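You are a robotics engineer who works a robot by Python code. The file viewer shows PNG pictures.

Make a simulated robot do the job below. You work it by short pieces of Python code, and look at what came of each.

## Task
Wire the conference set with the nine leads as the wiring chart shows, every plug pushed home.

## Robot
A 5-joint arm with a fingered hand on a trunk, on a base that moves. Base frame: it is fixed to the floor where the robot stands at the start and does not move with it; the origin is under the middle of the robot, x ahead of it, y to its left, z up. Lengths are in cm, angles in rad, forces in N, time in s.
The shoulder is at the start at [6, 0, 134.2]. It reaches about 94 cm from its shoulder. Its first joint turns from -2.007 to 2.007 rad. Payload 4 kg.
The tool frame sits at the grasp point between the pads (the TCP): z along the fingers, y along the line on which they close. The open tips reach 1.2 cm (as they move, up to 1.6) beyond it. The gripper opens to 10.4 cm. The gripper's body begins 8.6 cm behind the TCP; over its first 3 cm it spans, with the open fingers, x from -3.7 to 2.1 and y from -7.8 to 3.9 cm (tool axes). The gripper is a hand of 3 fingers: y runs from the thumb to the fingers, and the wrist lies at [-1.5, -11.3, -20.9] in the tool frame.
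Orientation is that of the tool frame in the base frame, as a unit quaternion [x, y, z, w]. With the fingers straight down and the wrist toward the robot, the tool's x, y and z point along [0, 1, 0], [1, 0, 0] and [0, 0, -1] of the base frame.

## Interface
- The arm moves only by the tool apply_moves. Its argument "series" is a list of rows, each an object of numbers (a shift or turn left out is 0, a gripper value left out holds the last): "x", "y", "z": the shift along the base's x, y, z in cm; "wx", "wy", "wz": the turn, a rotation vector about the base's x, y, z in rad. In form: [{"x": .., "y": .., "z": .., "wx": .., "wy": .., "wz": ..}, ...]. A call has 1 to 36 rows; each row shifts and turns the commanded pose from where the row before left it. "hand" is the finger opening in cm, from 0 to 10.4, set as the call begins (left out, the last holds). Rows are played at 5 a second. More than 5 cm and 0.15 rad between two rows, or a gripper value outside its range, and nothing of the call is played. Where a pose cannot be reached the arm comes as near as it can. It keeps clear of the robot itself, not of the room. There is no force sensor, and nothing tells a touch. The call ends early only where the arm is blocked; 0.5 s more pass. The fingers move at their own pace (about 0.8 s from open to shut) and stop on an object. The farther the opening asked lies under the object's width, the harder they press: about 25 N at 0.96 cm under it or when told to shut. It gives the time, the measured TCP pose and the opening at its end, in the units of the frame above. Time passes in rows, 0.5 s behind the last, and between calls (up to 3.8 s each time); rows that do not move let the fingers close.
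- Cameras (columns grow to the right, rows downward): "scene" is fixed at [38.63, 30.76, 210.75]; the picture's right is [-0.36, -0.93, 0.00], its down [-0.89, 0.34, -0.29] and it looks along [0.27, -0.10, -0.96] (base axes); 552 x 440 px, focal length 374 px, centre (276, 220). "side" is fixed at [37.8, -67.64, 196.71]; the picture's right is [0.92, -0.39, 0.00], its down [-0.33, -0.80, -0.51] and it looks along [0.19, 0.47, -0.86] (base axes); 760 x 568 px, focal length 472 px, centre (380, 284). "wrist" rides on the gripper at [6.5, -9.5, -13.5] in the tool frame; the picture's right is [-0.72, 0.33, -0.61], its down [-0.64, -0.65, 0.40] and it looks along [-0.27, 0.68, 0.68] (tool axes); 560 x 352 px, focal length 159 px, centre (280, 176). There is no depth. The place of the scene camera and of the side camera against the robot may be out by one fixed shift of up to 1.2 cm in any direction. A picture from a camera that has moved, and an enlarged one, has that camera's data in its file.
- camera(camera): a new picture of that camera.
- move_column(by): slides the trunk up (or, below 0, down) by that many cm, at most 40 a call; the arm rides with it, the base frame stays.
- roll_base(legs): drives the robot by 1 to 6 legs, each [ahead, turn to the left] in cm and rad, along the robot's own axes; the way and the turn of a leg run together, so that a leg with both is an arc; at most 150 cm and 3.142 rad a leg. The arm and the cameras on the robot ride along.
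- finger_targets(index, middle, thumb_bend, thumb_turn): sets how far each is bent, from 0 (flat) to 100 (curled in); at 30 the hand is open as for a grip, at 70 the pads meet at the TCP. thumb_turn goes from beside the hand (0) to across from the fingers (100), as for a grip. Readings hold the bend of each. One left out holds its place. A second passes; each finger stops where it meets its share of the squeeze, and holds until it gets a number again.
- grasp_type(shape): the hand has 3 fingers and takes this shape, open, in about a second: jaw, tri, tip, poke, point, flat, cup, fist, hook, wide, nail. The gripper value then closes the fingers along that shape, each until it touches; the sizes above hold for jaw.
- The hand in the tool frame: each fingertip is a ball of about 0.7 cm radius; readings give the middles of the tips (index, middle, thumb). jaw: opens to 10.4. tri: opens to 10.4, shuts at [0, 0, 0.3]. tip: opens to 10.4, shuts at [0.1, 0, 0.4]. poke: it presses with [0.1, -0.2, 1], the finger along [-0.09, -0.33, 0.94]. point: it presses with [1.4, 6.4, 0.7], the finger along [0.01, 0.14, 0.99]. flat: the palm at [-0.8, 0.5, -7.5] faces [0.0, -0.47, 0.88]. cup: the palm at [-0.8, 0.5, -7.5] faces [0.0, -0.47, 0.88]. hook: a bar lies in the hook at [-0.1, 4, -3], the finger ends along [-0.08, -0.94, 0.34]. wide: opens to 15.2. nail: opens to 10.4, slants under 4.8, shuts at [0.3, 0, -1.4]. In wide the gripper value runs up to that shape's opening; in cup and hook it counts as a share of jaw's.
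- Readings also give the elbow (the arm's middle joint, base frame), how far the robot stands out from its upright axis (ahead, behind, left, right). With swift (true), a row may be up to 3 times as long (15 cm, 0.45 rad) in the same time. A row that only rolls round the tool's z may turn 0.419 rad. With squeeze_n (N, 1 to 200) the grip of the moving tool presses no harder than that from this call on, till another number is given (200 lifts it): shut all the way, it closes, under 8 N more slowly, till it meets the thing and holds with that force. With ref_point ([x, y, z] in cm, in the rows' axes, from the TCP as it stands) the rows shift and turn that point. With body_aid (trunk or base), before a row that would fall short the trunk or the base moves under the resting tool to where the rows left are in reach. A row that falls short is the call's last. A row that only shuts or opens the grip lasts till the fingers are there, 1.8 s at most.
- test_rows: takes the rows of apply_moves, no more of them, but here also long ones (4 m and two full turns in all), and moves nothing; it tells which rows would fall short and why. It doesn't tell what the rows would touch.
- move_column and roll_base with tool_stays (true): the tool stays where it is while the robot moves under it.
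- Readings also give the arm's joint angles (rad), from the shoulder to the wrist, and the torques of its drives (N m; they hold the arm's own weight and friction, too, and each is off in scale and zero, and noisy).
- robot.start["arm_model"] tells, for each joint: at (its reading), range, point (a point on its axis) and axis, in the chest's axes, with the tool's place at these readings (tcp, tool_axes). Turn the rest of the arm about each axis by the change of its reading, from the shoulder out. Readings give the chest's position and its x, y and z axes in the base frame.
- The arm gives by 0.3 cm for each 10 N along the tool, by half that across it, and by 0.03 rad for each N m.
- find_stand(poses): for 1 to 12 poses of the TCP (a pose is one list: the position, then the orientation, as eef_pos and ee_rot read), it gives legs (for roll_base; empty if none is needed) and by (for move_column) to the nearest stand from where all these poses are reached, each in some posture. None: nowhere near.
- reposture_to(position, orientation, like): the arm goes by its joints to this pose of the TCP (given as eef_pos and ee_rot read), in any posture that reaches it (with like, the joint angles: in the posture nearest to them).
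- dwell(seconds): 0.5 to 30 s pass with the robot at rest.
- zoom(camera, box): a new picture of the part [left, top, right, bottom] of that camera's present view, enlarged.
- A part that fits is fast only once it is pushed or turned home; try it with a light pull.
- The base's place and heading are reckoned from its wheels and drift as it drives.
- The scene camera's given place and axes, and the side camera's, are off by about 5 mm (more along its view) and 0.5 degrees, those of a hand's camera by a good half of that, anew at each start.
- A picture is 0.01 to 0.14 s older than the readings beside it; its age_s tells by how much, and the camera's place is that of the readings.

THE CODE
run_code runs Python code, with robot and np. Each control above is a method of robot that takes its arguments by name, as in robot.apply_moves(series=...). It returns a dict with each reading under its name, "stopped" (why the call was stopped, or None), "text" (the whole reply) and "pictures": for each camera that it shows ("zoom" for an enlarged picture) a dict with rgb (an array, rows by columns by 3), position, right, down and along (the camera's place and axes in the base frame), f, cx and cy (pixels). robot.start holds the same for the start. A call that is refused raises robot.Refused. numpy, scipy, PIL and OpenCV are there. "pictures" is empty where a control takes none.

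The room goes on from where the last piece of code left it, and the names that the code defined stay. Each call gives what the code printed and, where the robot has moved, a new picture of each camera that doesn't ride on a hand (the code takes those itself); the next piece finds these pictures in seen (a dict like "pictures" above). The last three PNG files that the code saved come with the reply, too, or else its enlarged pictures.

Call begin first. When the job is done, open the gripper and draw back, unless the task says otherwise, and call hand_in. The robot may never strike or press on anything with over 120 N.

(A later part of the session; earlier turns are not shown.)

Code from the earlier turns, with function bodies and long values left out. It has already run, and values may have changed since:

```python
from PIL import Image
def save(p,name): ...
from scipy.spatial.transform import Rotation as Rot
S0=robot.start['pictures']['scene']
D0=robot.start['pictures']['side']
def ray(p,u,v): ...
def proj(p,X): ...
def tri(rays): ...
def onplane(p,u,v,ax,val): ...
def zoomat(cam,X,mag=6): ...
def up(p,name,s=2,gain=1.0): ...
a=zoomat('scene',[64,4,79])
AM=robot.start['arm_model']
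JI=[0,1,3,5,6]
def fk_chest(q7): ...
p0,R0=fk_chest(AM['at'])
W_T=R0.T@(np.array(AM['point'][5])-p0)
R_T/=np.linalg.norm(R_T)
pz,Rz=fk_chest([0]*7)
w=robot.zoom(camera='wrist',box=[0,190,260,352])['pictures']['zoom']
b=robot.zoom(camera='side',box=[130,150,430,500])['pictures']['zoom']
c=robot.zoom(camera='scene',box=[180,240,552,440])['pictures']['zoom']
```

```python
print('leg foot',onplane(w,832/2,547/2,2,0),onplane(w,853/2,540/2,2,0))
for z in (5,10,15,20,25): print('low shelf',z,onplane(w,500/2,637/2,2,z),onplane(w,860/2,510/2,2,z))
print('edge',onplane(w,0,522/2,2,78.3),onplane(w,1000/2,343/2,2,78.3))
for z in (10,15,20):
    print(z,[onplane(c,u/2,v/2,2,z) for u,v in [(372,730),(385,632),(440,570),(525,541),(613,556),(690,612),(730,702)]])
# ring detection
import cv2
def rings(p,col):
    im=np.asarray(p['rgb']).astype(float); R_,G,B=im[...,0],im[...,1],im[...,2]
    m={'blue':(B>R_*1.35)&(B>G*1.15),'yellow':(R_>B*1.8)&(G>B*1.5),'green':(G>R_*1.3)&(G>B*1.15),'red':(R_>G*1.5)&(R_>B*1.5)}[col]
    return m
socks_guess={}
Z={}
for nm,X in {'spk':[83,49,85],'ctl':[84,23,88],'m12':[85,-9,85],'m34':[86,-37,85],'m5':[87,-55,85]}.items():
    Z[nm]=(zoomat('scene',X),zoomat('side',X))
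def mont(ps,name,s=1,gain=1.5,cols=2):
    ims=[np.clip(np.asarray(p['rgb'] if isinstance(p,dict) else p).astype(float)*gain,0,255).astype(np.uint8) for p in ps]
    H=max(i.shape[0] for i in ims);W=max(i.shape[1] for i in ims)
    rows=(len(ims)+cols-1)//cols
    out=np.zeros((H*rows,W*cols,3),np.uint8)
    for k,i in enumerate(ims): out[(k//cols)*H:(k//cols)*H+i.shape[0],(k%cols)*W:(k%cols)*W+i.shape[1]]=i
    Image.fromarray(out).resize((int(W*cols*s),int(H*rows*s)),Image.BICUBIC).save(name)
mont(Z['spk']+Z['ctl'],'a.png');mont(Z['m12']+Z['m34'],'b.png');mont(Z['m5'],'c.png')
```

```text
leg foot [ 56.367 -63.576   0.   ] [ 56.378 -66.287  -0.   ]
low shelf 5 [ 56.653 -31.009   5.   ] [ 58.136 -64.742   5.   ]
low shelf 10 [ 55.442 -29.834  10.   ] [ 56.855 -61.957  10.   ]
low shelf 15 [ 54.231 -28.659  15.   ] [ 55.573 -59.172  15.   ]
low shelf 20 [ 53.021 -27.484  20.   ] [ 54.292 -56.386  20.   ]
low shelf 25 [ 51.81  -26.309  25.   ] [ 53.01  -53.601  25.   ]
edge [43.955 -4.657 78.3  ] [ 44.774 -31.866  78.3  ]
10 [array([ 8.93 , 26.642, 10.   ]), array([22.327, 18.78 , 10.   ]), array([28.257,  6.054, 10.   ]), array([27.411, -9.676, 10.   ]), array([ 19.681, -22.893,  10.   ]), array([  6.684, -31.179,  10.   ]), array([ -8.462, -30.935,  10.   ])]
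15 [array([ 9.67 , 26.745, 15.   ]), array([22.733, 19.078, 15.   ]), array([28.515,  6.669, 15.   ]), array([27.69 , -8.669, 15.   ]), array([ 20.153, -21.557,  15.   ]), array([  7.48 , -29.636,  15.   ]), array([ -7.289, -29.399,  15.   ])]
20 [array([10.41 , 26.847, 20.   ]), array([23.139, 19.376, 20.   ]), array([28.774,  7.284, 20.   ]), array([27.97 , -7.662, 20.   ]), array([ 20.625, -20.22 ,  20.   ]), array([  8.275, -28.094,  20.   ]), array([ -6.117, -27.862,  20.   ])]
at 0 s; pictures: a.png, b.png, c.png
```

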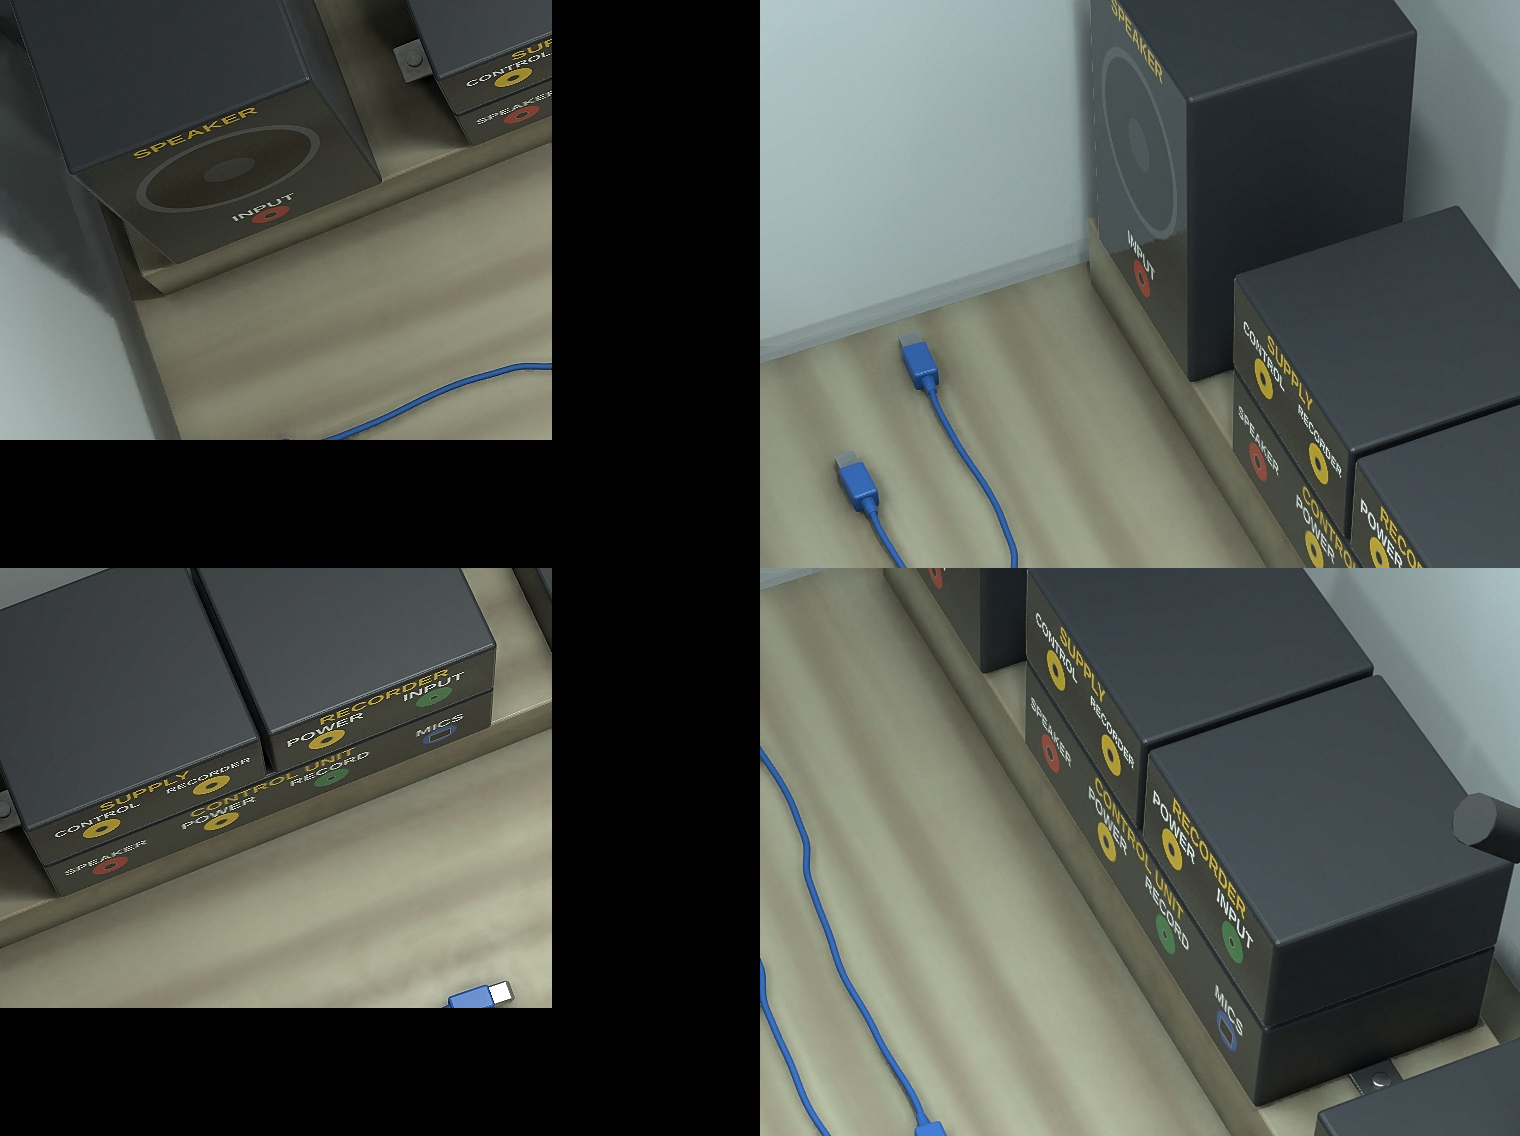

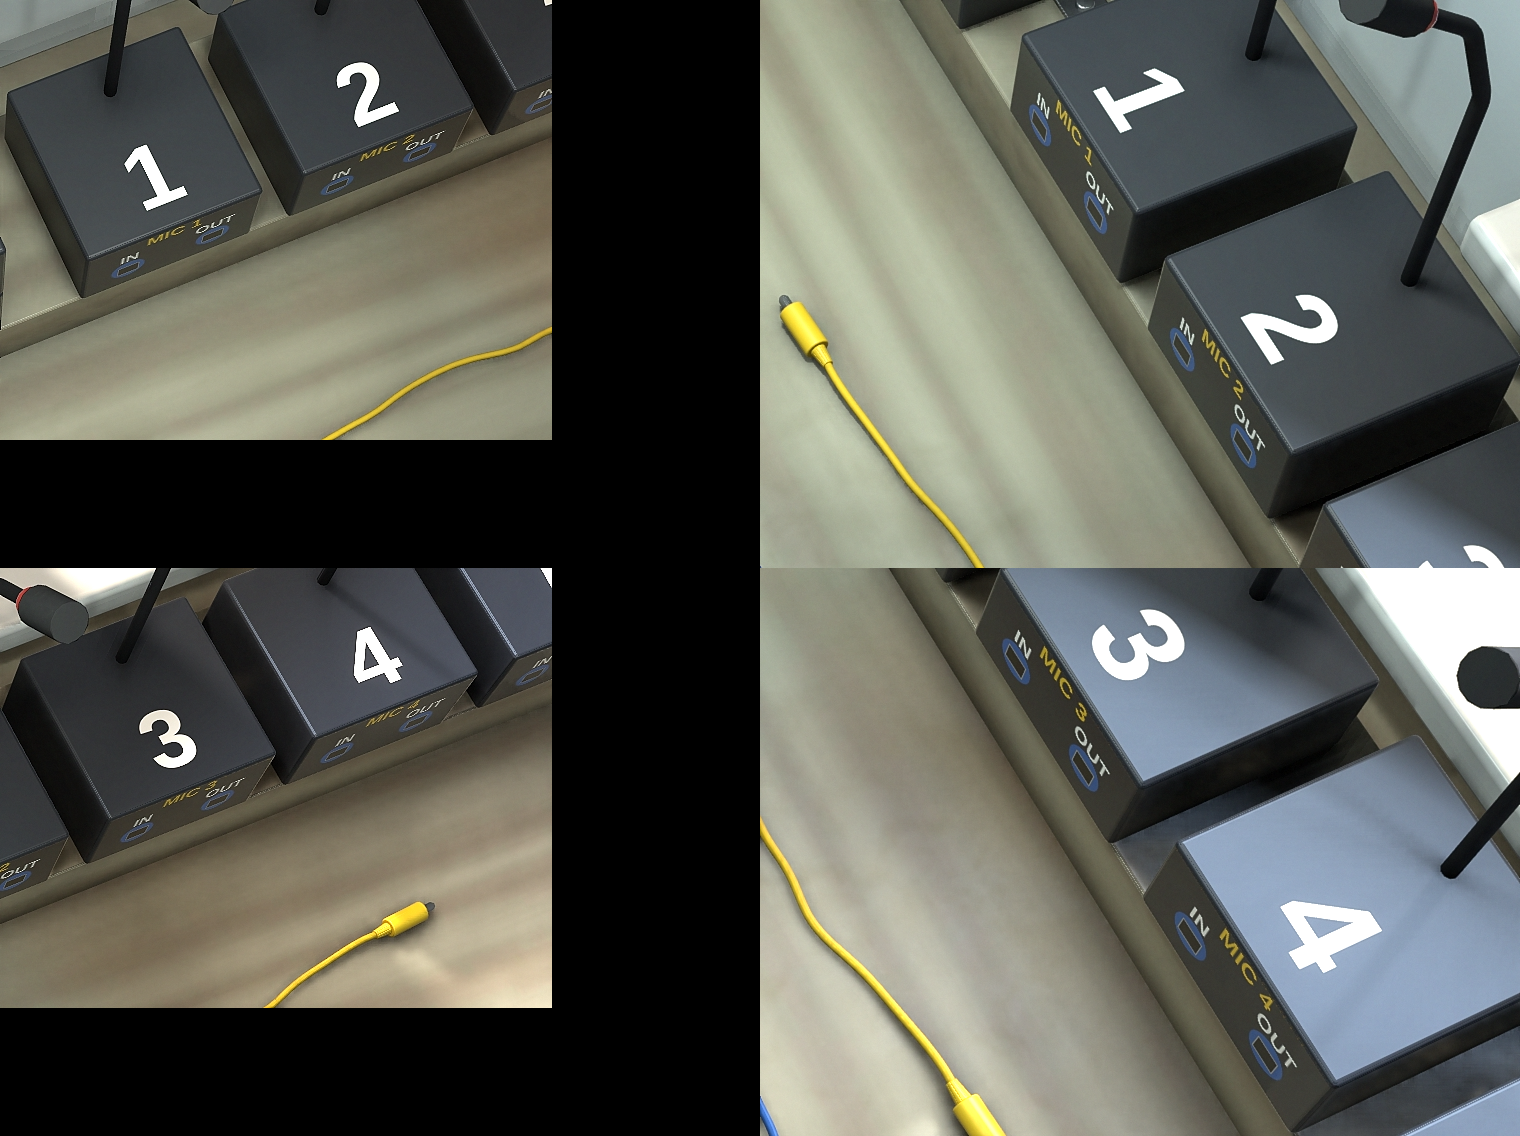

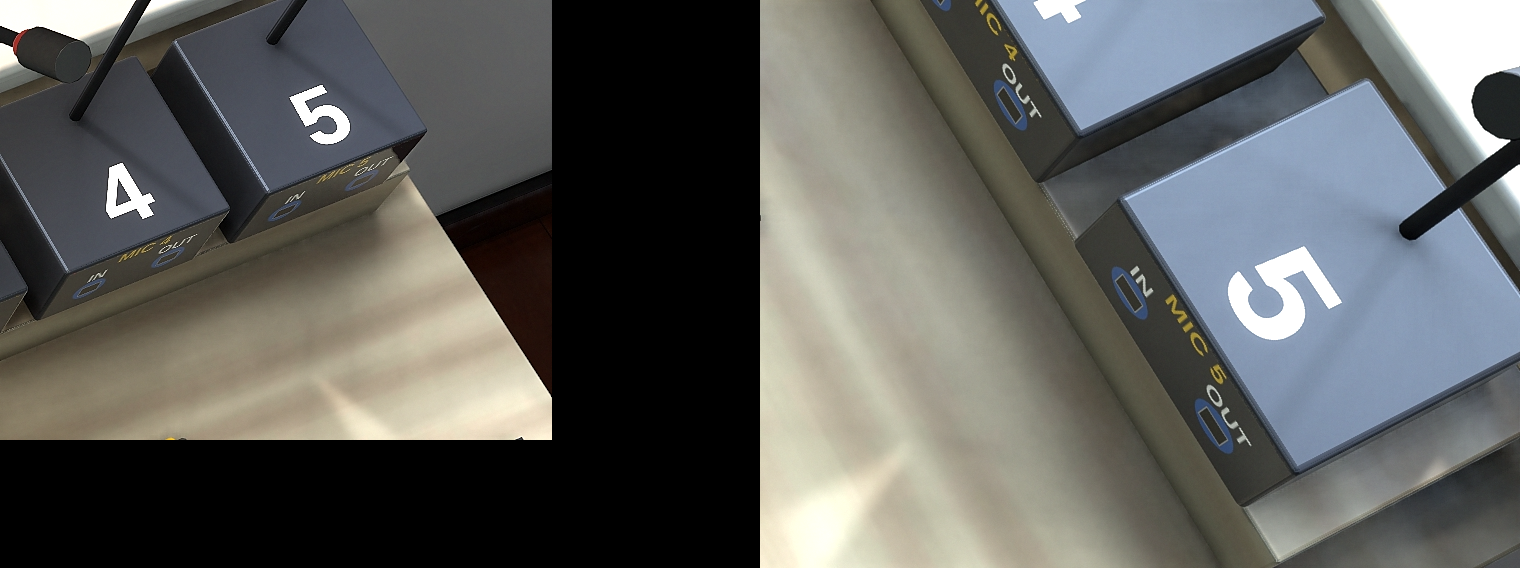

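```python
obs={
'spk_in':('spk',(270,214),(1142-760,278)),
'c_spk':('ctl',(110,865-568),(1051-760,752-568)),
'c_pow':('ctl',(221,821-568),(1106-760,842-568)),
'c_rec':('ctl',(331,777-568),(1165-760,934-568)),
'c_mic':('ctl',(439,735-568),(1227-760,1032-568)),
's_ctl':('ctl',(101,828-568),(1055.5-760,670-568)),
's_rec':('ctl',(211,785-568),(1111-760,755-568)),
'r_pow':('ctl',(326,740-568),(1172-760,849-568)),
'r_in':('ctl',(434,697.5-568),(1232-760,942-568)),
'm1i':('m12',(127,269),(1040-760,125)),
'm1o':('m12',(212,236),(1096-760,213)),
'm2i':('m12',(337,186),(1182-760,351)),
'm2o':('m12',(420,153),(1243.5-760,446)),
'm3i':('m34',(137,834-568),(1016-760,662-568)),
'm3o':('m34',(217,802-568),(1084-760,768-568)),
'm4i':('m34',(337,755-568),(1191-760,936-568)),
'm4o':('m34',(415,724-568),(1265.5-760,1054-568)),
'm5i':('m5',(285,212),(1129.5-760,293)),
'm5o':('m5',(362,181),(1214-760,425.5)),
}
SK0={}
for k,(z,a_,b_) in obs.items():
    X,e=tri([ray(Z[z][0],*a_),ray(Z[z][1],*b_)]); SK0[k]=X; print(k,X,e)
```

```text
spk_in [83.283 49.185 85.244] [0.09, 0.09]
c_spk [83.762 33.589 85.413] [0.14, 0.14]
c_pow [83.969 26.588 85.356] [0.2, 0.2]
c_rec [84.203 19.561 85.428] [0.22, 0.22]
c_mic [84.468 12.58  85.279] [0.22, 0.22]
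s_ctl [83.758 33.227 91.595] [0.16, 0.16]
s_rec [83.975 26.608 91.601] [0.16, 0.16]
r_pow [84.194 19.604 91.614] [0.18, 0.18]
r_in [84.382 12.952 91.674] [0.2, 0.2]
m1i [84.827  0.871 85.409] [0.25, 0.25]
m1o [85.005 -4.783 85.395] [0.24, 0.24]
m2i [ 85.261 -13.208  85.414] [0.31, 0.31]
m2o [ 85.428 -18.825  85.537] [0.31, 0.31]
m3i [ 85.69  -27.212  85.492] [0.32, 0.32]
m3o [ 85.905 -32.8    85.482] [0.33, 0.33]
m4i [ 86.152 -41.207  85.543] [0.33, 0.33]
m4o [ 86.341 -46.773  85.525] [0.36, 0.36]
m5i [ 86.608 -55.21   85.627] [0.43, 0.43]
m5o [ 86.805 -60.804  85.659] [0.45, 0.45]
at 0 s; pictures: none, as the robot has not moved
```

```python
LAST={'r':robot.start}
def rec(r):
    LAST['r']=r; return r
def brief(r=None):
    r=r or LAST['r']
    print('t',r['time_s'],'pos',r['eef_pos'],'w',r['grip_width'],'bend',r['bend'],'tips',r['fingertips'],'stop',r['stopped'])
def hand(w,n=1,**k):
    return rec(robot.apply_moves(series=[{}]*n if False else [{'x':0}]*n,hand=w,**k))
def wz(Xt=(0,0,0),mag=4):
    # wrist zoom around tool-frame point
    cp=np.array([6.5,-9.5,-13.5]);d=np.array(Xt)-cp
    rt=np.array([-0.72,0.33,-0.61]);dn=np.array([-0.64,-0.65,0.40]);al=np.array([-0.27,0.68,0.68])
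    u=280+159.2*(d@rt)/(d@al);v=176+159.2*(d@dn)/(d@al)
    w_,h_=560/mag,352/mag
    l=min(max(u-w_/2,0),560-w_);t=min(max(v-h_/2,0),352-h_)
    return robot.zoom(camera='wrist',box=[float(l),float(t),float(l+w_),float(t+h_)])['pictures']['zoom']
ims=[]
for sh in ['jaw','tri','tip','nail']:
    rec(robot.grasp_type(shape=sh)); print(sh); brief()
    for w_ in [4.5,3.0,1.5]:
        hand(w_); brief()
    ims.append(wz((0,0,-2),3))
    hand(0); brief()
mont(ims,'a.png',1.3,2)
print(LAST['r']['text'], LAST['r']['pictures'].keys())
```

```text
jaw
t 0.9 pos [40.17, -19.72, 102.18] w 10.37 bend [30.0, 30.0, 30.0, 97.0] tips [[0.57, 5.77, 0.26], [-1.12, 5.86, 0.45], [0.02, -5.94, 0.22]] stop None
t 2.6 pos [40.16, -19.72, 102.18] w 4.05 bend [55.0, 54.0, 56.0, 100.0] tips [[0.57, 2.71, 0.42], [-1.07, 2.92, 0.31], [0.01, -2.56, 0.33]] stop None
t 3.9 pos [40.16, -19.73, 102.18] w 2.9 bend [60.0, 58.0, 59.0, 100.0] tips [[0.65, 1.98, 0.4], [-1.08, 2.21, 0.4], [0.01, -2.15, 0.22]] stop None
t 5.0 pos [40.16, -19.72, 102.18] w 1.59 bend [71.0, 68.0, 80.0, 100.0] tips [[0.49, 0.73, 0.12], [-1.13, 1.1, 0.19], [0.07, -0.42, -0.1]] stop None
t 6.1 pos [40.16, -19.72, 102.18] w 0.0 bend [71.0, 71.0, 70.0, 100.0] tips [[0.61, 0.39, 0.41], [-1.14, 0.24, 0.26], [-0.11, -0.35, 0.19]] stop None
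tri
t 7.0 pos [40.17, -19.73, 102.18] w 9.67 bend [33.0, 33.0, 34.0, 98.0] tips [[0.91, 5.4, 0.54], [-0.91, 5.41, 0.46], [-0.04, -5.02, 0.33]] stop None
t 9.0 pos [40.16, -19.72, 102.18] w 4.36 bend [53.0, 53.0, 53.0, 100.0] tips [[0.75, 2.91, 0.4], [-0.92, 3.04, 0.42], [0.02, -3.04, 0.31]] stop None
t 10.3 pos [40.16, -19.73, 102.18] w 2.74 bend [58.0, 59.0, 60.0, 100.0] tips [[0.83, 2.17, 0.43], [-0.88, 2.15, 0.34], [-0.01, -2.06, 0.3]] stop None
t 11.6 pos [40.16, -19.72, 102.18] w 1.27 bend [64.0, 65.0, 65.0, 100.0] tips [[0.88, 1.4, 0.4], [-0.87, 1.4, 0.43], [0.04, -1.39, 0.25]] stop None
t 12.7 pos [40.17, -19.72, 102.18] w 0.0 bend [71.0, 71.0, 70.0, 100.0] tips [[0.89, 0.28, 0.35], [-0.9, 0.46, 0.31], [-0.07, -0.16, 0.2]] stop None
tip
t 13.6 pos [40.16, -19.73, 102.19] w 9.44 bend [35.0, 92.0, 34.0, 100.0] tips [[0.21, 4.97, 0.43], [-0.92, -0.39, -4.56], [-0.12, -5.38, 0.32]] stop None
t 15.2 pos [40.16, -19.72, 102.18] w 4.43 bend [53.0, 93.0, 54.0, 100.0] tips [[-0.02, 2.93, 0.45], [-0.9, -0.42, -4.7], [-0.04, -3.09, 0.32]] stop None
t 16.3 pos [40.17, -19.72, 102.18] w 3.08 bend [59.0, 93.0, 58.0, 100.0] tips [[0.1, 2.07, 0.43], [-0.9, -0.42, -4.7], [0.03, -2.28, 0.27]] stop None
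t 17.7 pos [40.16, -19.73, 102.18] w 1.39 bend [65.0, 93.0, 65.0, 100.0] tips [[0.15, 1.39, 0.47], [-0.9, -0.42, -4.7], [-0.05, -1.39, 0.32]] stop None
t 18.8 pos [40.17, -19.73, 102.18] w 0.0 bend [70.0, 94.0, 70.0, 100.0] tips [[0.17, 0.31, 0.37], [-0.9, -0.33, -4.89], [-0.01, -0.59, 0.24]] stop None
nail
t 19.7 pos [40.16, -19.72, 102.18] w 9.42 bend [35.0, 93.0, 34.0, 99.0] tips [[-0.06, 4.83, 0.48], [-0.92, -0.4, -4.79], [-0.07, -5.19, 0.34]] stop None
t 21.6 pos [40.16, -19.72, 102.18] w 4.51 bend [62.0, 93.0, 40.0, 100.0] tips [[0.1, 2.93, -1.39], [-0.89, -0.35, -4.71], [0.09, -2.96, -1.46]] stop None
t 22.9 pos [40.16, -19.72, 102.18] w 3.08 bend [70.0, 93.0, 50.0, 100.0] tips [[0.22, 2.23, -1.4], [-0.89, -0.35, -4.71], [0.23, -2.3, -1.54]] stop None
t 24.2 pos [40.16, -19.73, 102.18] w 1.61 bend [73.0, 93.0, 50.0, 100.0] tips [[0.33, 1.45, -1.35], [-0.88, -0.32, -4.81], [0.29, -1.53, -1.62]] stop None
t 25.5 pos [40.16, -19.72, 102.18] w 0.0 bend [77.0, 95.0, 100.0, 100.0] tips [[0.52, 0.24, -1.45], [-0.93, -0.43, -5.18], [0.36, -0.82, -1.59]] stop None
time_s: 25.5
eef_pos: [40.16, -19.72, 102.18]
ee_rot: [0.856, 0.454, 0.134, 0.208]
grip_width: 0.0
shape: nail
bend: [77.0, 95.0, 100.0, 100.0]
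fingertips: [[0.52, 0.24, -1.45], [-0.93, -0.43, -5.18], [0.36, -0.82, -1.59]]
joint angles: [0.565, 1.018, 0.0, 2.557, 0.0, -1.578, 0.045]
joint torques: [-0.17, -13.62, 0.37, 1.37, -0.01, -0.9, 0.09]
elbow: [32.16, -16.12, 148.51]
joints allow a turn about the tool's z of: [0.0, 0.0]
trunk travel left (down, up): [-85.5, 13.5]
robot x, y, heading: [0.25, 0.13, -0.0]
stands out: [43.0, 28.6, 32.6, 32.6]
chest position: [0.06, 0.0, 134.12]
chest axes: [[1.0, 0.0, 0.0], [0.0, 1.0, 0.0], [0.0, 0.0, 1.0]] dict_keys([])
at 25 s; pictures: scene, side, a.png
```

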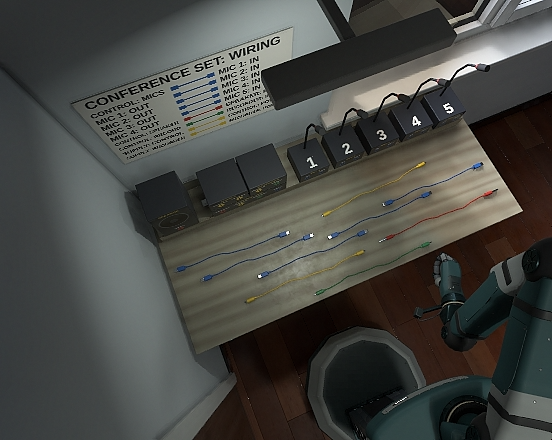

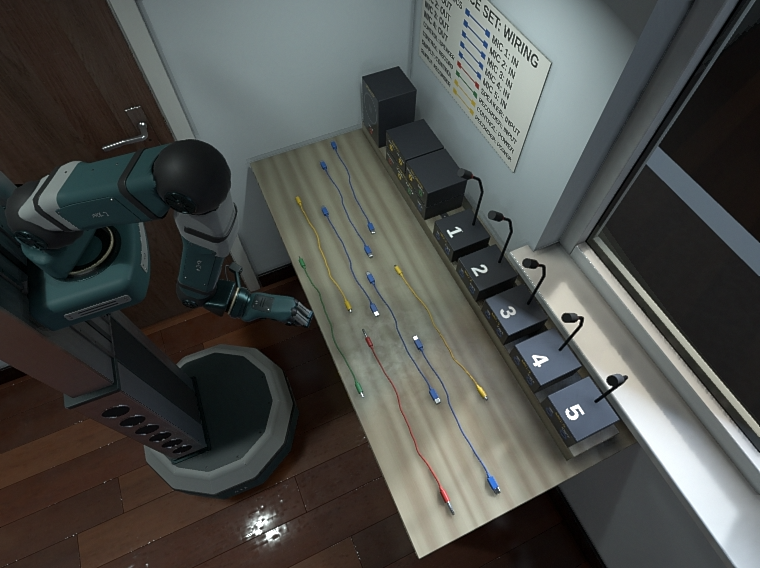

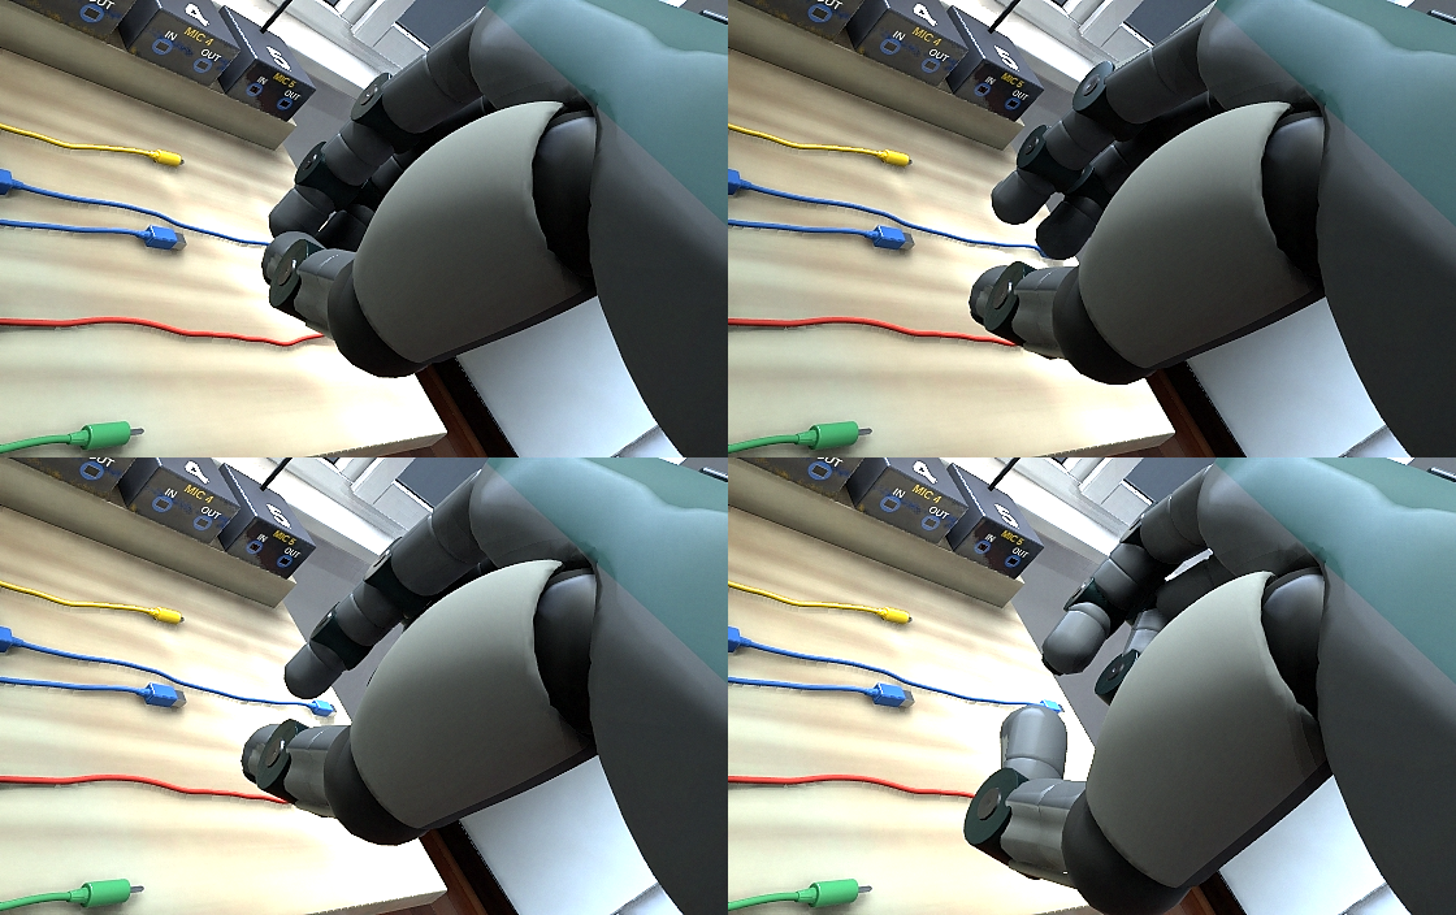

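```python
lib = r'''
import numpy as np, cv2, time, json
from PIL import Image, ImageDraw
from scipy.spatial.transform import Rotation as Rot
from scipy.optimize import least_squares, brentq
def unit(v): v=np.asarray(v,float); return v/np.linalg.norm(v)
def RV(v): return Rot.from_rotvec(np.asarray(v,float)).as_matrix()
def Rz_(a): return RV([0,0,a])
def logR(R): return Rot.from_matrix(R).as_rotvec()
def cur():
    r=LAST['r']; return np.array(r['eef_pos'],float),Rot.from_quat(r['ee_rot']).as_matrix()
def chest():
    r=LAST['r']; A=np.array(r['chest axes'],float).T
    h=r['robot x, y, heading'][2]
    h2=np.arctan2(A[1,0],A[0,0])
    return np.array(r['chest position'],float),Rz_(h2)
def fk(q,ch=None):
    c,A=ch or chest(); p,R=fk_chest(q); return c+A@p,A@R
SH=np.array([6,0,0.01])
_e=np.array(AM['point'][3])-SH; _w=np.array(AM['point'][5])-np.array(AM['point'][3])
L1=np.linalg.norm(_e); L2=np.linalg.norm(_w)
_A1=np.arctan2(np.hypot(*_e[:2]),_e[2])-AM['at'][1]
_A2=np.arctan2(-np.hypot(*_w[:2]),_w[2])%(2*np.pi)-AM['at'][1]-AM['at'][3]
def arm_az(P,R,ch=None):
    c,A=ch or chest(); d=P+R@W_T-(c+A@SH); return np.arctan2(d[1],d[0])
def offplane(P,R,ch=None):
    ps=arm_az(P,R,ch); return (R@R_T)@np.array([-np.sin(ps),np.cos(ps),0])
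def ik(P,R,ch=None):
    c,A=ch or chest(); p=A.T@(P-c); Rc=A.T@R
    d=p+Rc@W_T-SH; ps=np.arctan2(d[1],d[0]); h=np.hypot(d[0],d[1]); D=np.linalg.norm(d)
    ce=(D*D-L1*L1-L2*L2)/(2*L1*L2)
    if ce>1: raise ValueError('out of reach %.1f'%D)
    el=np.arccos(ce); a1=np.arctan2(h,d[2])-np.arctan2(L2*np.sin(el),L1+L2*np.cos(el))
    q=np.zeros(7); q[0]=-ps; q[1]=a1-_A1; q[3]=a1+el-_A2-q[1]
    r=Rc@R_T; pr=np.arctan2(r[0]*np.cos(ps)+r[1]*np.sin(ps),r[2])%(2*np.pi)
    q[5]=pr-q[1]-q[3]
    _,R0_=fk_chest(q); q[6]=logR(R0_.T@Rc)@R_T
    return q
def qok(q,m=0.02):
    return all(AM['range'][i][0]+m<=q[i]<=AM['range'][i][1]-m for i in JI)
def reach(X,R,pt=(0,0,0),axis=None,ch=None):
    """tool pose with tool point pt at X and orientation nearest R that the 5 joints allow (turn about axis if given)"""
    pt=np.asarray(pt,float); X=np.asarray(X,float); R=R.copy()
    for _ in range(40):
        P=X-R@pt; e=offplane(P,R,ch)
        if abs(e)<1e-7: break
        ps=arm_az(P,R,ch); n=np.array([-np.sin(ps),np.cos(ps),0])
        ax=unit(np.cross(R@R_T,n)) if axis is None else unit(axis)
        R2=RV(ax*1e-4)@R; g=(offplane(X-R2@pt,R2,ch)-e)/1e-4
        R=RV(ax*np.clip(-e/g,-0.2,0.2))@R
    else: raise ValueError('no orientation')
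    return X-R@pt,R
def rows_of(poses,start=None):
    P,R=start or cur(); rows=[]
    for P2,R2 in poses:
        d=P2-P; w=logR(R2@R.T)
        rows.append(dict(x=float(d[0]),y=float(d[1]),z=float(d[2]),wx=float(w[0]),wy=float(w[1]),wz=float(w[2]))); P,R=P2,R2
    return rows
def play(poses,**k):
    rows=rows_of(poses)
    for i in range(0,len(rows),36):
        r=rec(robot.apply_moves(series=rows[i:i+36],**k)); k.pop('hand',None)
        if r['stopped']:
            print('STOPPED',r['stopped']); raise RuntimeError('stopped: '+str(r['stopped']))
    return r
def ease(n):
    t=np.arange(1,n+1)/n
    return t if n<4 else 0.5*t+0.5*(1-np.cos(np.pi*t))/2
def jpath(P,R,step=3.0,astep=0.1,start=None):
    Pa,Ra=start or cur(); qa=ik(Pa,Ra); qb=ik(P,R)
    if not qok(qb): raise ValueError('joint limit %s'%qb)
    ps=[fk(qa+(qb-qa)*t) for t in np.linspace(0,1,21)]
    L=max(np.linalg.norm(ps[i+1][0]-ps[i][0]) for i in range(20))*20
    A_=max(np.linalg.norm(logR(ps[i+1][1]@ps[i][1].T)) for i in range(20))*20
    n=max(1,int(np.ceil(max(L/step,A_/astep))))
    return [fk(qa+(qb-qa)*t) for t in ease(n)]
def lpath(P,R,pt=(0,0,0),step=3.0,astep=0.1,start=None,axis=None):
    Pa,Ra=start or cur(); pt=np.asarray(pt,float); Xa=Pa+Ra@pt; Xb=P+R@pt; w=logR(R@Ra.T)
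    n=max(1,int(np.ceil(max(np.linalg.norm(Xb-Xa)/step,np.linalg.norm(w)/astep))))
    while True:
        out=[reach(Xa+(Xb-Xa)*t,RV(w*t)@Ra,pt,axis) for t in ease(n)]
        rr=rows_of(out,(Pa,Ra))
        if n>150 or all(np.linalg.norm([r['x'],r['y'],r['z']])<4.8 and np.linalg.norm([r['wx'],r['wy'],r['wz']])<0.145 for r in rr): break
        n=int(n*1.3)+1
    for o in out:
        q=ik(*o)
        if not qok(q,0.005): raise ValueError('joint limit %s'%q)
    return out
def err_to(P,R):
    Pc,Rc=cur(); return P-Pc,logR(R@Rc.T)
def Rgrasp(alpha,p,hd):
    """plug azimuth alpha, tool pitch p below the horizontal, hd=+1 camera up (thumb left), -1 camera down"""
    a=np.array([np.cos(alpha),np.sin(alpha),0]); l=np.array([-np.sin(alpha),np.cos(alpha),0]); u=np.array([0,0,1.])
    z=a*np.cos(p)-u*np.sin(p); y=-hd*l
    return np.column_stack([np.cross(y,z),y,z])
'''
open('lib1.py','w').write(lib); exec(lib)
rec(robot.grasp_type(shape='tip')); hand(3.5)
P,R=cur(); q=ik(P,R); print(q,LAST['r']['joint angles'],fk(q)[0]-P,offplane(P,R),L1,L2,_A1,_A2)
# viewing pose: camera up, looking at the panel
Pv,Rv=reach([62,-12,98],Rgrasp(0.03,np.radians(40),1),axis=[1,0.03,0])
print(Pv,Rv,ik(Pv,Rv))
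path=jpath(Pv,Rv); print(len(path),np.array([p[0] for p in path]))
print(robot.test_rows(series=rows_of(path))['text'])
```

```text
[ 0.567  1.016  0.     2.557  0.    -1.577  0.044] [0.565, 1.018, 0.0, 2.557, 0.0, -1.578, 0.045] [-0.    -0.    -0.001] 0.00016415534494529352 34.14109693609741 35.66251393269969 0.1095983867412691 -0.10489605565123394
[ 62. -12.  98.] [[ 0.656  0.024  0.754]
 [-0.43  -0.809  0.4  ]
 [ 0.62  -0.587 -0.52 ]] [ 0.265  1.011  0.     1.964  0.    -0.527  1.817]
18 [[ 40.867 -19.504 101.78 ]
 [ 41.744 -19.219 101.317]
 [ 42.784 -18.877 100.814]
 [ 43.976 -18.482 100.296]
 [ 45.301 -18.038  99.789]
 [ 46.738 -17.554  99.317]
 [ 48.261 -17.038  98.899]
 [ 49.838 -16.502  98.547]
 [ 51.438 -15.955  98.269]
 [ 53.026 -15.408  98.063]
 [ 54.567 -14.869  97.925]
 [ 56.03  -14.348  97.847]
 [ 57.388 -13.852  97.816]
 [ 58.616 -13.389  97.823]
 [ 59.7   -12.966  97.855]
 [ 60.628 -12.59   97.901]
 [ 61.396 -12.267  97.954]
 [ 62.005 -12.002  98.004]]
every row is in reach
fingertips at the last pose, as now bent (base frame): [[62.4, -13.6, 96.5], [57.9, -13.2, 100.1], [62.2, -9.8, 99.3]]
at 28 s; pictures: scene, side
```

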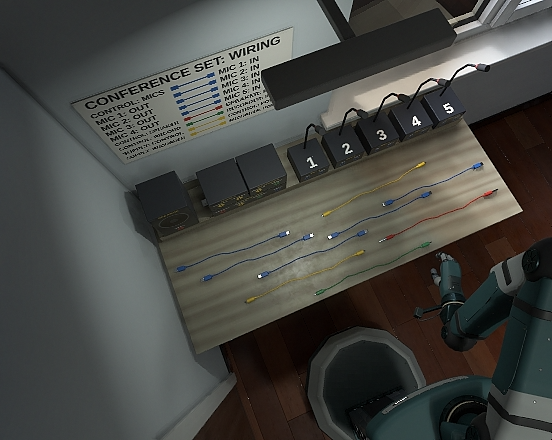

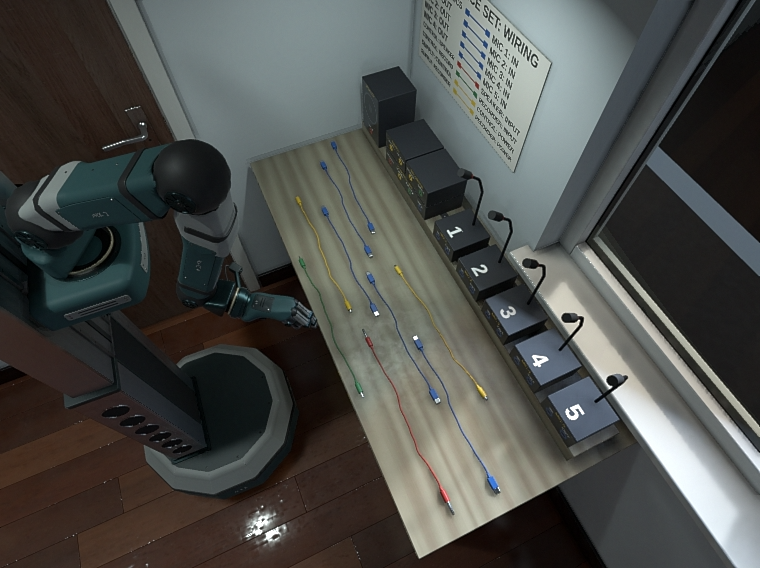

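```python
play(path); print(err_to(Pv,Rv)); print(LAST['r']['text'])
w=robot.camera(camera='wrist')['pictures']['wrist']; 
im=Image.fromarray(np.asarray(w['rgb']).astype(np.uint8)).resize((1120,704),Image.BICUBIC); d=ImageDraw.Draw(im)
for k,X in SK0.items():
    u,v=proj(w,X)*2; d.ellipse([u-2,v-2,u+2,v+2],outline='red')
im.save('a.png')
P,R=cur(); print(R.T@(w['position']-P),[R.T@w[k] for k in ('right','down','along')])
print(repr(w['right']),type(LAST['r']['eef_pos']))
```

```text
(array([-0.12,  0.03,  0.04]), array([-0.001,  0.003,  0.006]))
time_s: 32.2
eef_pos: [62.12, -12.03, 97.96]
ee_rot: [0.863, -0.12, 0.4, -0.285]
grip_width: 3.46
shape: tip
bend: [57.0, 93.0, 58.0, 100.0]
fingertips: [[-0.03, 2.41, 0.36], [-0.91, -0.32, -4.69], [-0.03, -2.58, 0.43]]
joint angles: [0.264, 1.014, 0.0, 1.962, 0.0, -0.529, 1.822]
joint torques: [-0.64, -18.2, 0.55, -2.57, -0.03, -0.66, 0.02]
elbow: [35.77, -7.97, 149.04]
joints allow a turn about the tool's z of: [0.0, 0.0]
trunk travel left (down, up): [-85.5, 13.5]
robot x, y, heading: [0.25, 0.13, -0.0]
stands out: [63.5, 28.6, 32.6, 32.6]
chest position: [0.07, 0.0, 134.12]
chest axes: [[1.0, 0.0, -0.0001], [0.0, 1.0, 0.0], [0.0001, 0.0, 1.0]]
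[  6.454  -9.598 -13.61 ] [array([-0.719,  0.327, -0.613]), array([-0.64 , -0.655,  0.402]), array([-0.27 ,  0.681,  0.68 ])]
array([-0.927, -0.195, -0.322]) <class 'list'>
at 32 s; pictures: scene, side, a.png
```

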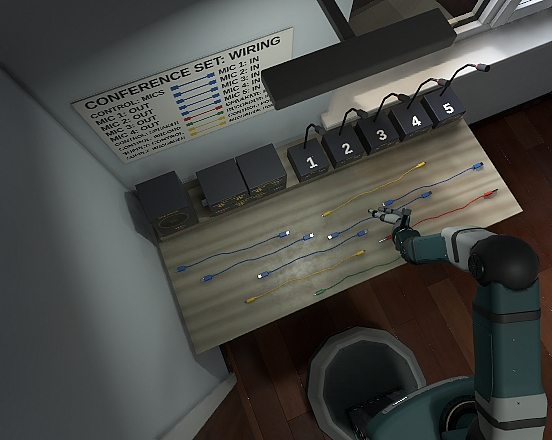

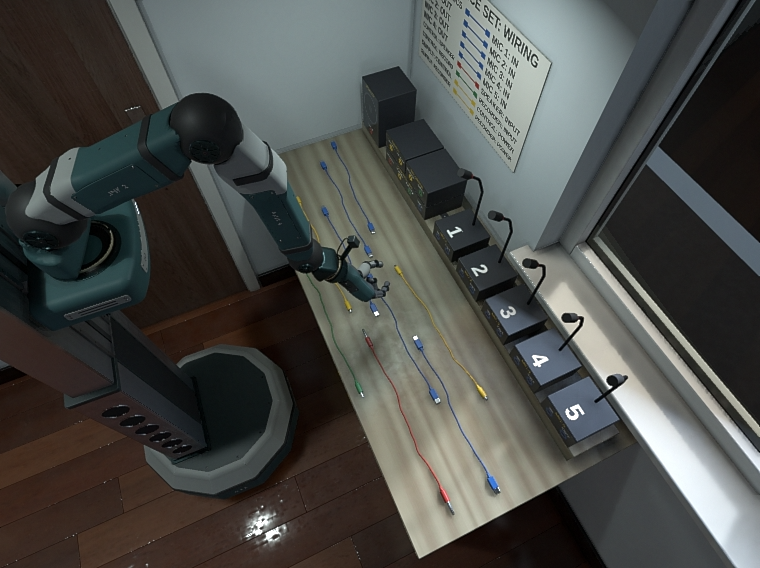

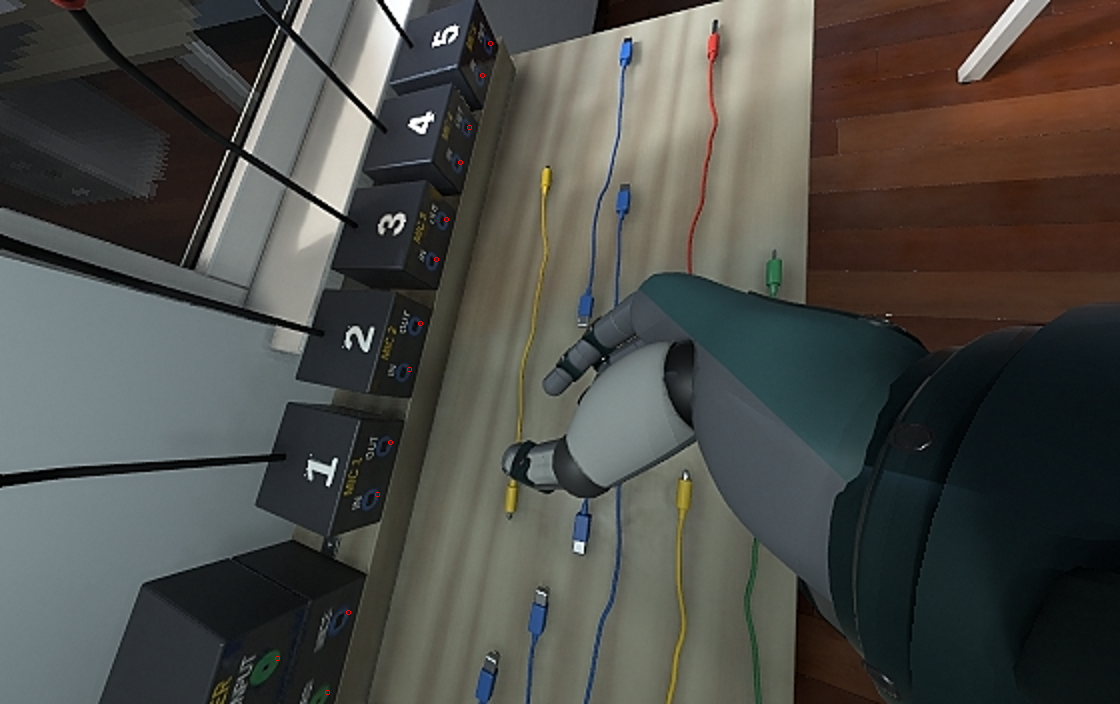

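```python
lib=r'''
def camz(cam,X,mag=6,base=None):
    """zoom of camera cam about world point X (base: a full picture of that camera giving its pose)"""
    P=base if base is not None else (S0 if cam=='scene' else D0)
    u,v=proj(P,X); H,W=(352,560) if cam=='wrist' else ((440,552) if cam=='scene' else (568,760))
    w,h=W/mag,H/mag
    l=min(max(u-w/2,0),W-w); t=min(max(v-h/2,0),H-h)
    return robot.zoom(camera=cam,box=[float(l),float(t),float(l+w),float(t+h)])['pictures']['zoom']
def rectify(p,O,e1,e2,w,h,res):
    a=(np.arange(int(round(2*w/res))+1))*res-w; b=(np.arange(int(round(2*h/res))+1))*res-h
    A,B=np.meshgrid(a,b); X=np.asarray(O,float)+A[...,None]*np.asarray(e1)+B[...,None]*np.asarray(e2)
    uv=proj(p,X)-0.5
    return cv2.remap(np.asarray(p['rgb']).astype(np.uint8),uv[...,0].astype(np.float32),uv[...,1].astype(np.float32),cv2.INTER_CUBIC)
def cscore(im,col):
    im=im.astype(np.float32); R_,G,B=im[...,0],im[...,1],im[...,2]
    return {'b':B-(R_+G)/2,'y':np.minimum(R_,G)-B,'g':G-np.maximum(R_,B),'r':R_-np.maximum(G,B)}[col]
COL={k:'b' for k in SK0}; COL.update(spk_in='r',c_spk='r',c_pow='y',s_ctl='y',s_rec='y',r_pow='y',c_rec='g',r_in='g')
PAZ=0.032
NRM=np.array([np.cos(PAZ),np.sin(PAZ),0]); RGT=np.array([np.sin(PAZ),-np.cos(PAZ),0]); UP=np.array([0,0,1.])
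'''
open('lib2.py','w').write(lib); exec(lib)
ims=[]
for k in ['r_in','c_mic','m1i','m1o','m2i','m3i']:
    z=camz('wrist',SK0[k],6,w); ims.append(rectify(z,SK0[k],RGT,-UP,2,2,0.02))
for k in ['r_in','c_mic','c_spk','c_pow','s_ctl','c_rec']:
    ims.append(rectify(Z['ctl'][0],SK0[k],RGT,-UP,2,2,0.02))
for k in ['r_in','c_mic','c_spk','c_pow','s_ctl','c_rec']:
    ims.append(rectify(Z['ctl'][1],SK0[k],RGT,-UP,2,2,0.02))
mont(ims,'a.png',1.2,2,6)
```

```text
at 32 s; pictures: a.png
```

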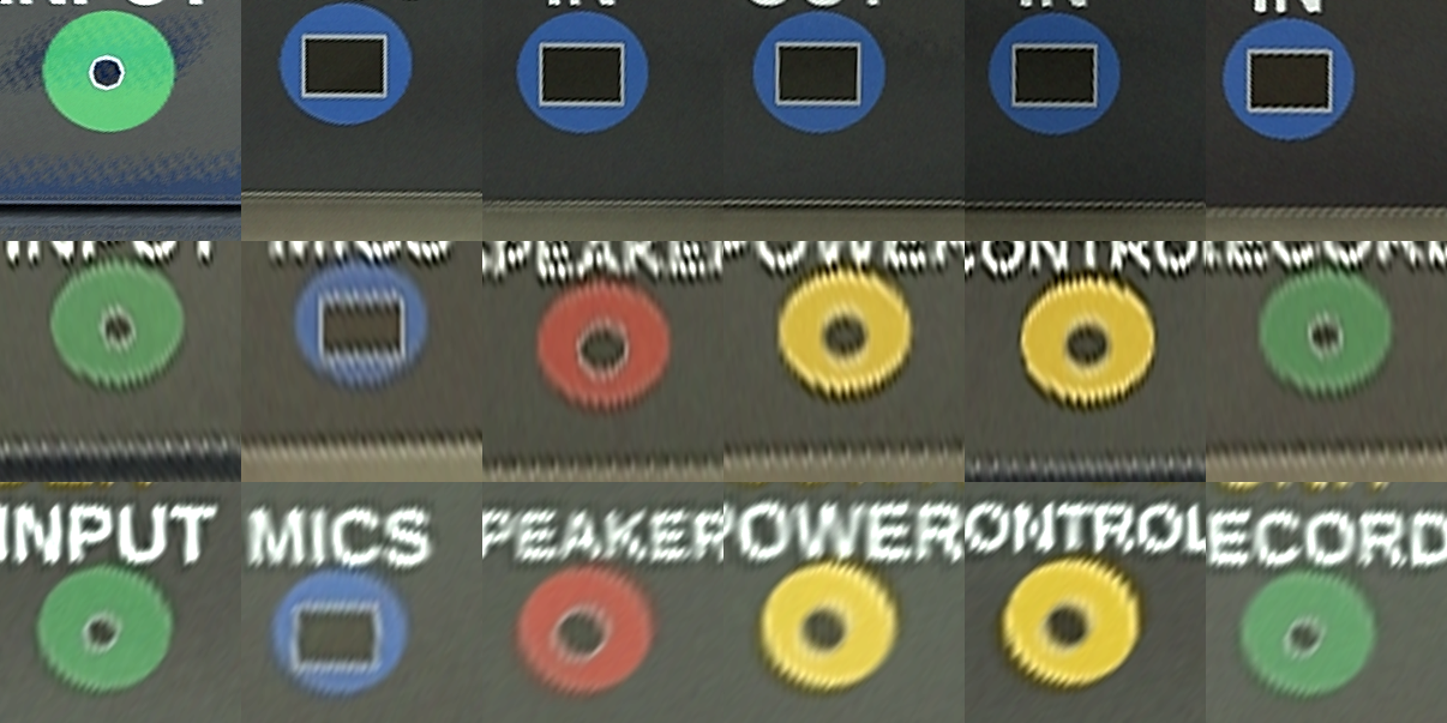

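```python
lib=r'''
def ring_tpl(k,res):
    n=int(1.35/res); a=np.arange(-n,n+1)*res; ss=4
    aa=(np.arange((2*n+1)*ss)-((2*n+1)*ss-1)/2)*res/ss; A,B=np.meshgrid(aa,aa)
    m=((A/1.1)**2+(B/1.0)**2<1)
    if COL[k]=='b': m&=~((abs(A)<0.71)&(abs(B)<0.52))
    else: m&=(A**2+B**2>{'r':0.43,'y':0.36,'g':0.29}[COL[k]]**2)
    return m.astype(np.float32).reshape(2*n+1,ss,2*n+1,ss).mean((1,3))
def find_ring(p,k,X,win=3.2,res=0.025,e1=None):
    e1=RGT if e1 is None else e1
    im=rectify(p,X,e1,-UP,win,win,res); s=cscore(im,COL[k])/(cv2.GaussianBlur(im.astype(np.float32).mean(2),(0,0),30)+20)
    s=np.clip(s,0,None); T=ring_tpl(k,res)
    c=cv2.matchTemplate(s,T,cv2.TM_CCOEFF_NORMED); j,i=np.unravel_index(np.argmax(c),c.shape)
    if not(0<i<c.shape[1]-1 and 0<j<c.shape[0]-1): return None,0
    dx=0.5*(c[j,i-1]-c[j,i+1])/(c[j,i-1]-2*c[j,i]+c[j,i+1]); dy=0.5*(c[j-1,i]-c[j+1,i])/(c[j-1,i]-2*c[j,i]+c[j+1,i])
    n=T.shape[0]//2
    Y=np.asarray(X)+e1*((i+dx+n)*res-win)-UP*((j+dy+n)*res-win)
    return Y,float(c[j,i])
def nrm_xy(p,X):
    uv=proj(p,X); return np.array([(uv[...,0]-p['cx'])/p['f'],(uv[...,1]-p['cy'])/p['f']]).T
def camR(p): 
    M=np.column_stack([p['right'],p['down'],p['along']]); U,_,Vt=np.linalg.svd(M); return U@Vt
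def inview(p,X,m=12):
    if (np.asarray(X)-p['position'])@p['along']<3: return False
    u,v=proj(p,X); H,W=p['rgb'].shape[:2]; return m<u<W-m and m<v<H-m
'''
open('lib3.py','w').write(lib); exec(lib)
CAL=[]
def wrist_obs():
    w=robot.camera(camera='wrist')['pictures']['wrist']; P,R=cur(); o={}
    for k,X in SK0.items():
        X=X+np.array([0,0.3,0.7])
        if not inview(w,X) or np.linalg.norm(X-w['position'])>60: continue
        z=camz('wrist',X,6,w); Y,c=find_ring(z,k,X)
        if c>0.85: o[k]=nrm_xy(z,Y)
    CAL.append(dict(P=P,R=R,cp=np.array(w['position']),cR=camR(w),o=o,q=LAST['r']['joint angles'],w=w)); print(P,list(o))
wrist_obs()
def goj(P,R,**k):
    play(jpath(P,R,**k)); return err_to(P,R)
for X,p in [([72,-22,92],40),([72,12,94],40),([66,30,100],50),([70,-38,96],30)]:
    Pv,Rv=reach(X,Rgrasp(0.03,np.radians(p),1),axis=[1,0.03,0])
    path=jpath(Pv,Rv); print('maxx',max(p_[0][0] for p_ in path),'minz',min(p_[0][2] for p_ in path))
    play(path); print(err_to(Pv,Rv),LAST['r']['chest position']); rec(robot.dwell(seconds=0.5)); print(err_to(Pv,Rv)); wrist_obs()
```

```text
[ 62.12 -12.03  97.96] ['c_mic', 'r_in', 'm1i', 'm1o', 'm2i', 'm2o', 'm3i', 'm3o', 'm4i', 'm4o', 'm5i']
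maxx 72.00443217220915 minz 92.00443575497151
(array([ 0.22, -0.09,  0.12]), array([ 0.   , -0.006, -0.006])) [0.06, 0.0, 134.12]
(array([ 0.24, -0.05,  0.08]), array([ 0.   , -0.006, -0.006]))
[ 71.76 -21.95  91.92] ['m1o', 'm2i', 'm2o', 'm3i', 'm3o', 'm4i', 'm4o', 'm5i', 'm5o']
maxx 74.21203611248033 minz 92.03911750844408
(array([-0.13,  0.1 , -0.25]), array([-0.   ,  0.002,  0.001])) [0.06, 0.04, 134.12]
(array([-0.14,  0.07, -0.27]), array([-0.   ,  0.002,  0.001]))
[72.14 11.93 94.27] ['c_spk', 'c_pow', 'c_rec', 'c_mic', 's_ctl', 's_rec', 'r_pow', 'r_in', 'm1i', 'm1o', 'm2i']
maxx 71.83116447051228 minz 94.82710948718048
(array([ 0.  , -0.1 ,  0.23]), array([-0.001,  0.   ,  0.004])) [0.05, 0.05, 134.12]
(array([ 0.  , -0.13,  0.23]), array([-0.003, -0.001,  0.003]))
[66.   30.13 99.77] ['spk_in', 'c_spk', 'c_pow', 'c_rec', 'c_mic', 's_ctl', 's_rec', 'r_pow', 'r_in']
maxx 77.77448177768228 minz 96.00523214674587
(array([ 0.  ,  0.05, -0.03]), array([ 0.002,  0.   , -0.003])) [0.06, 0.0, 134.12]
(array([-0.01,  0.06, -0.01]), array([ 0.002,  0.   , -0.003]))
[ 70.01 -38.06  96.01] ['m3i', 'm3o', 'm4i', 'm4o', 'm5i', 'm5o']
at 46 s; pictures: scene, side, 124_zoom.png, 125_zoom.png, 126_zoom.png
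```

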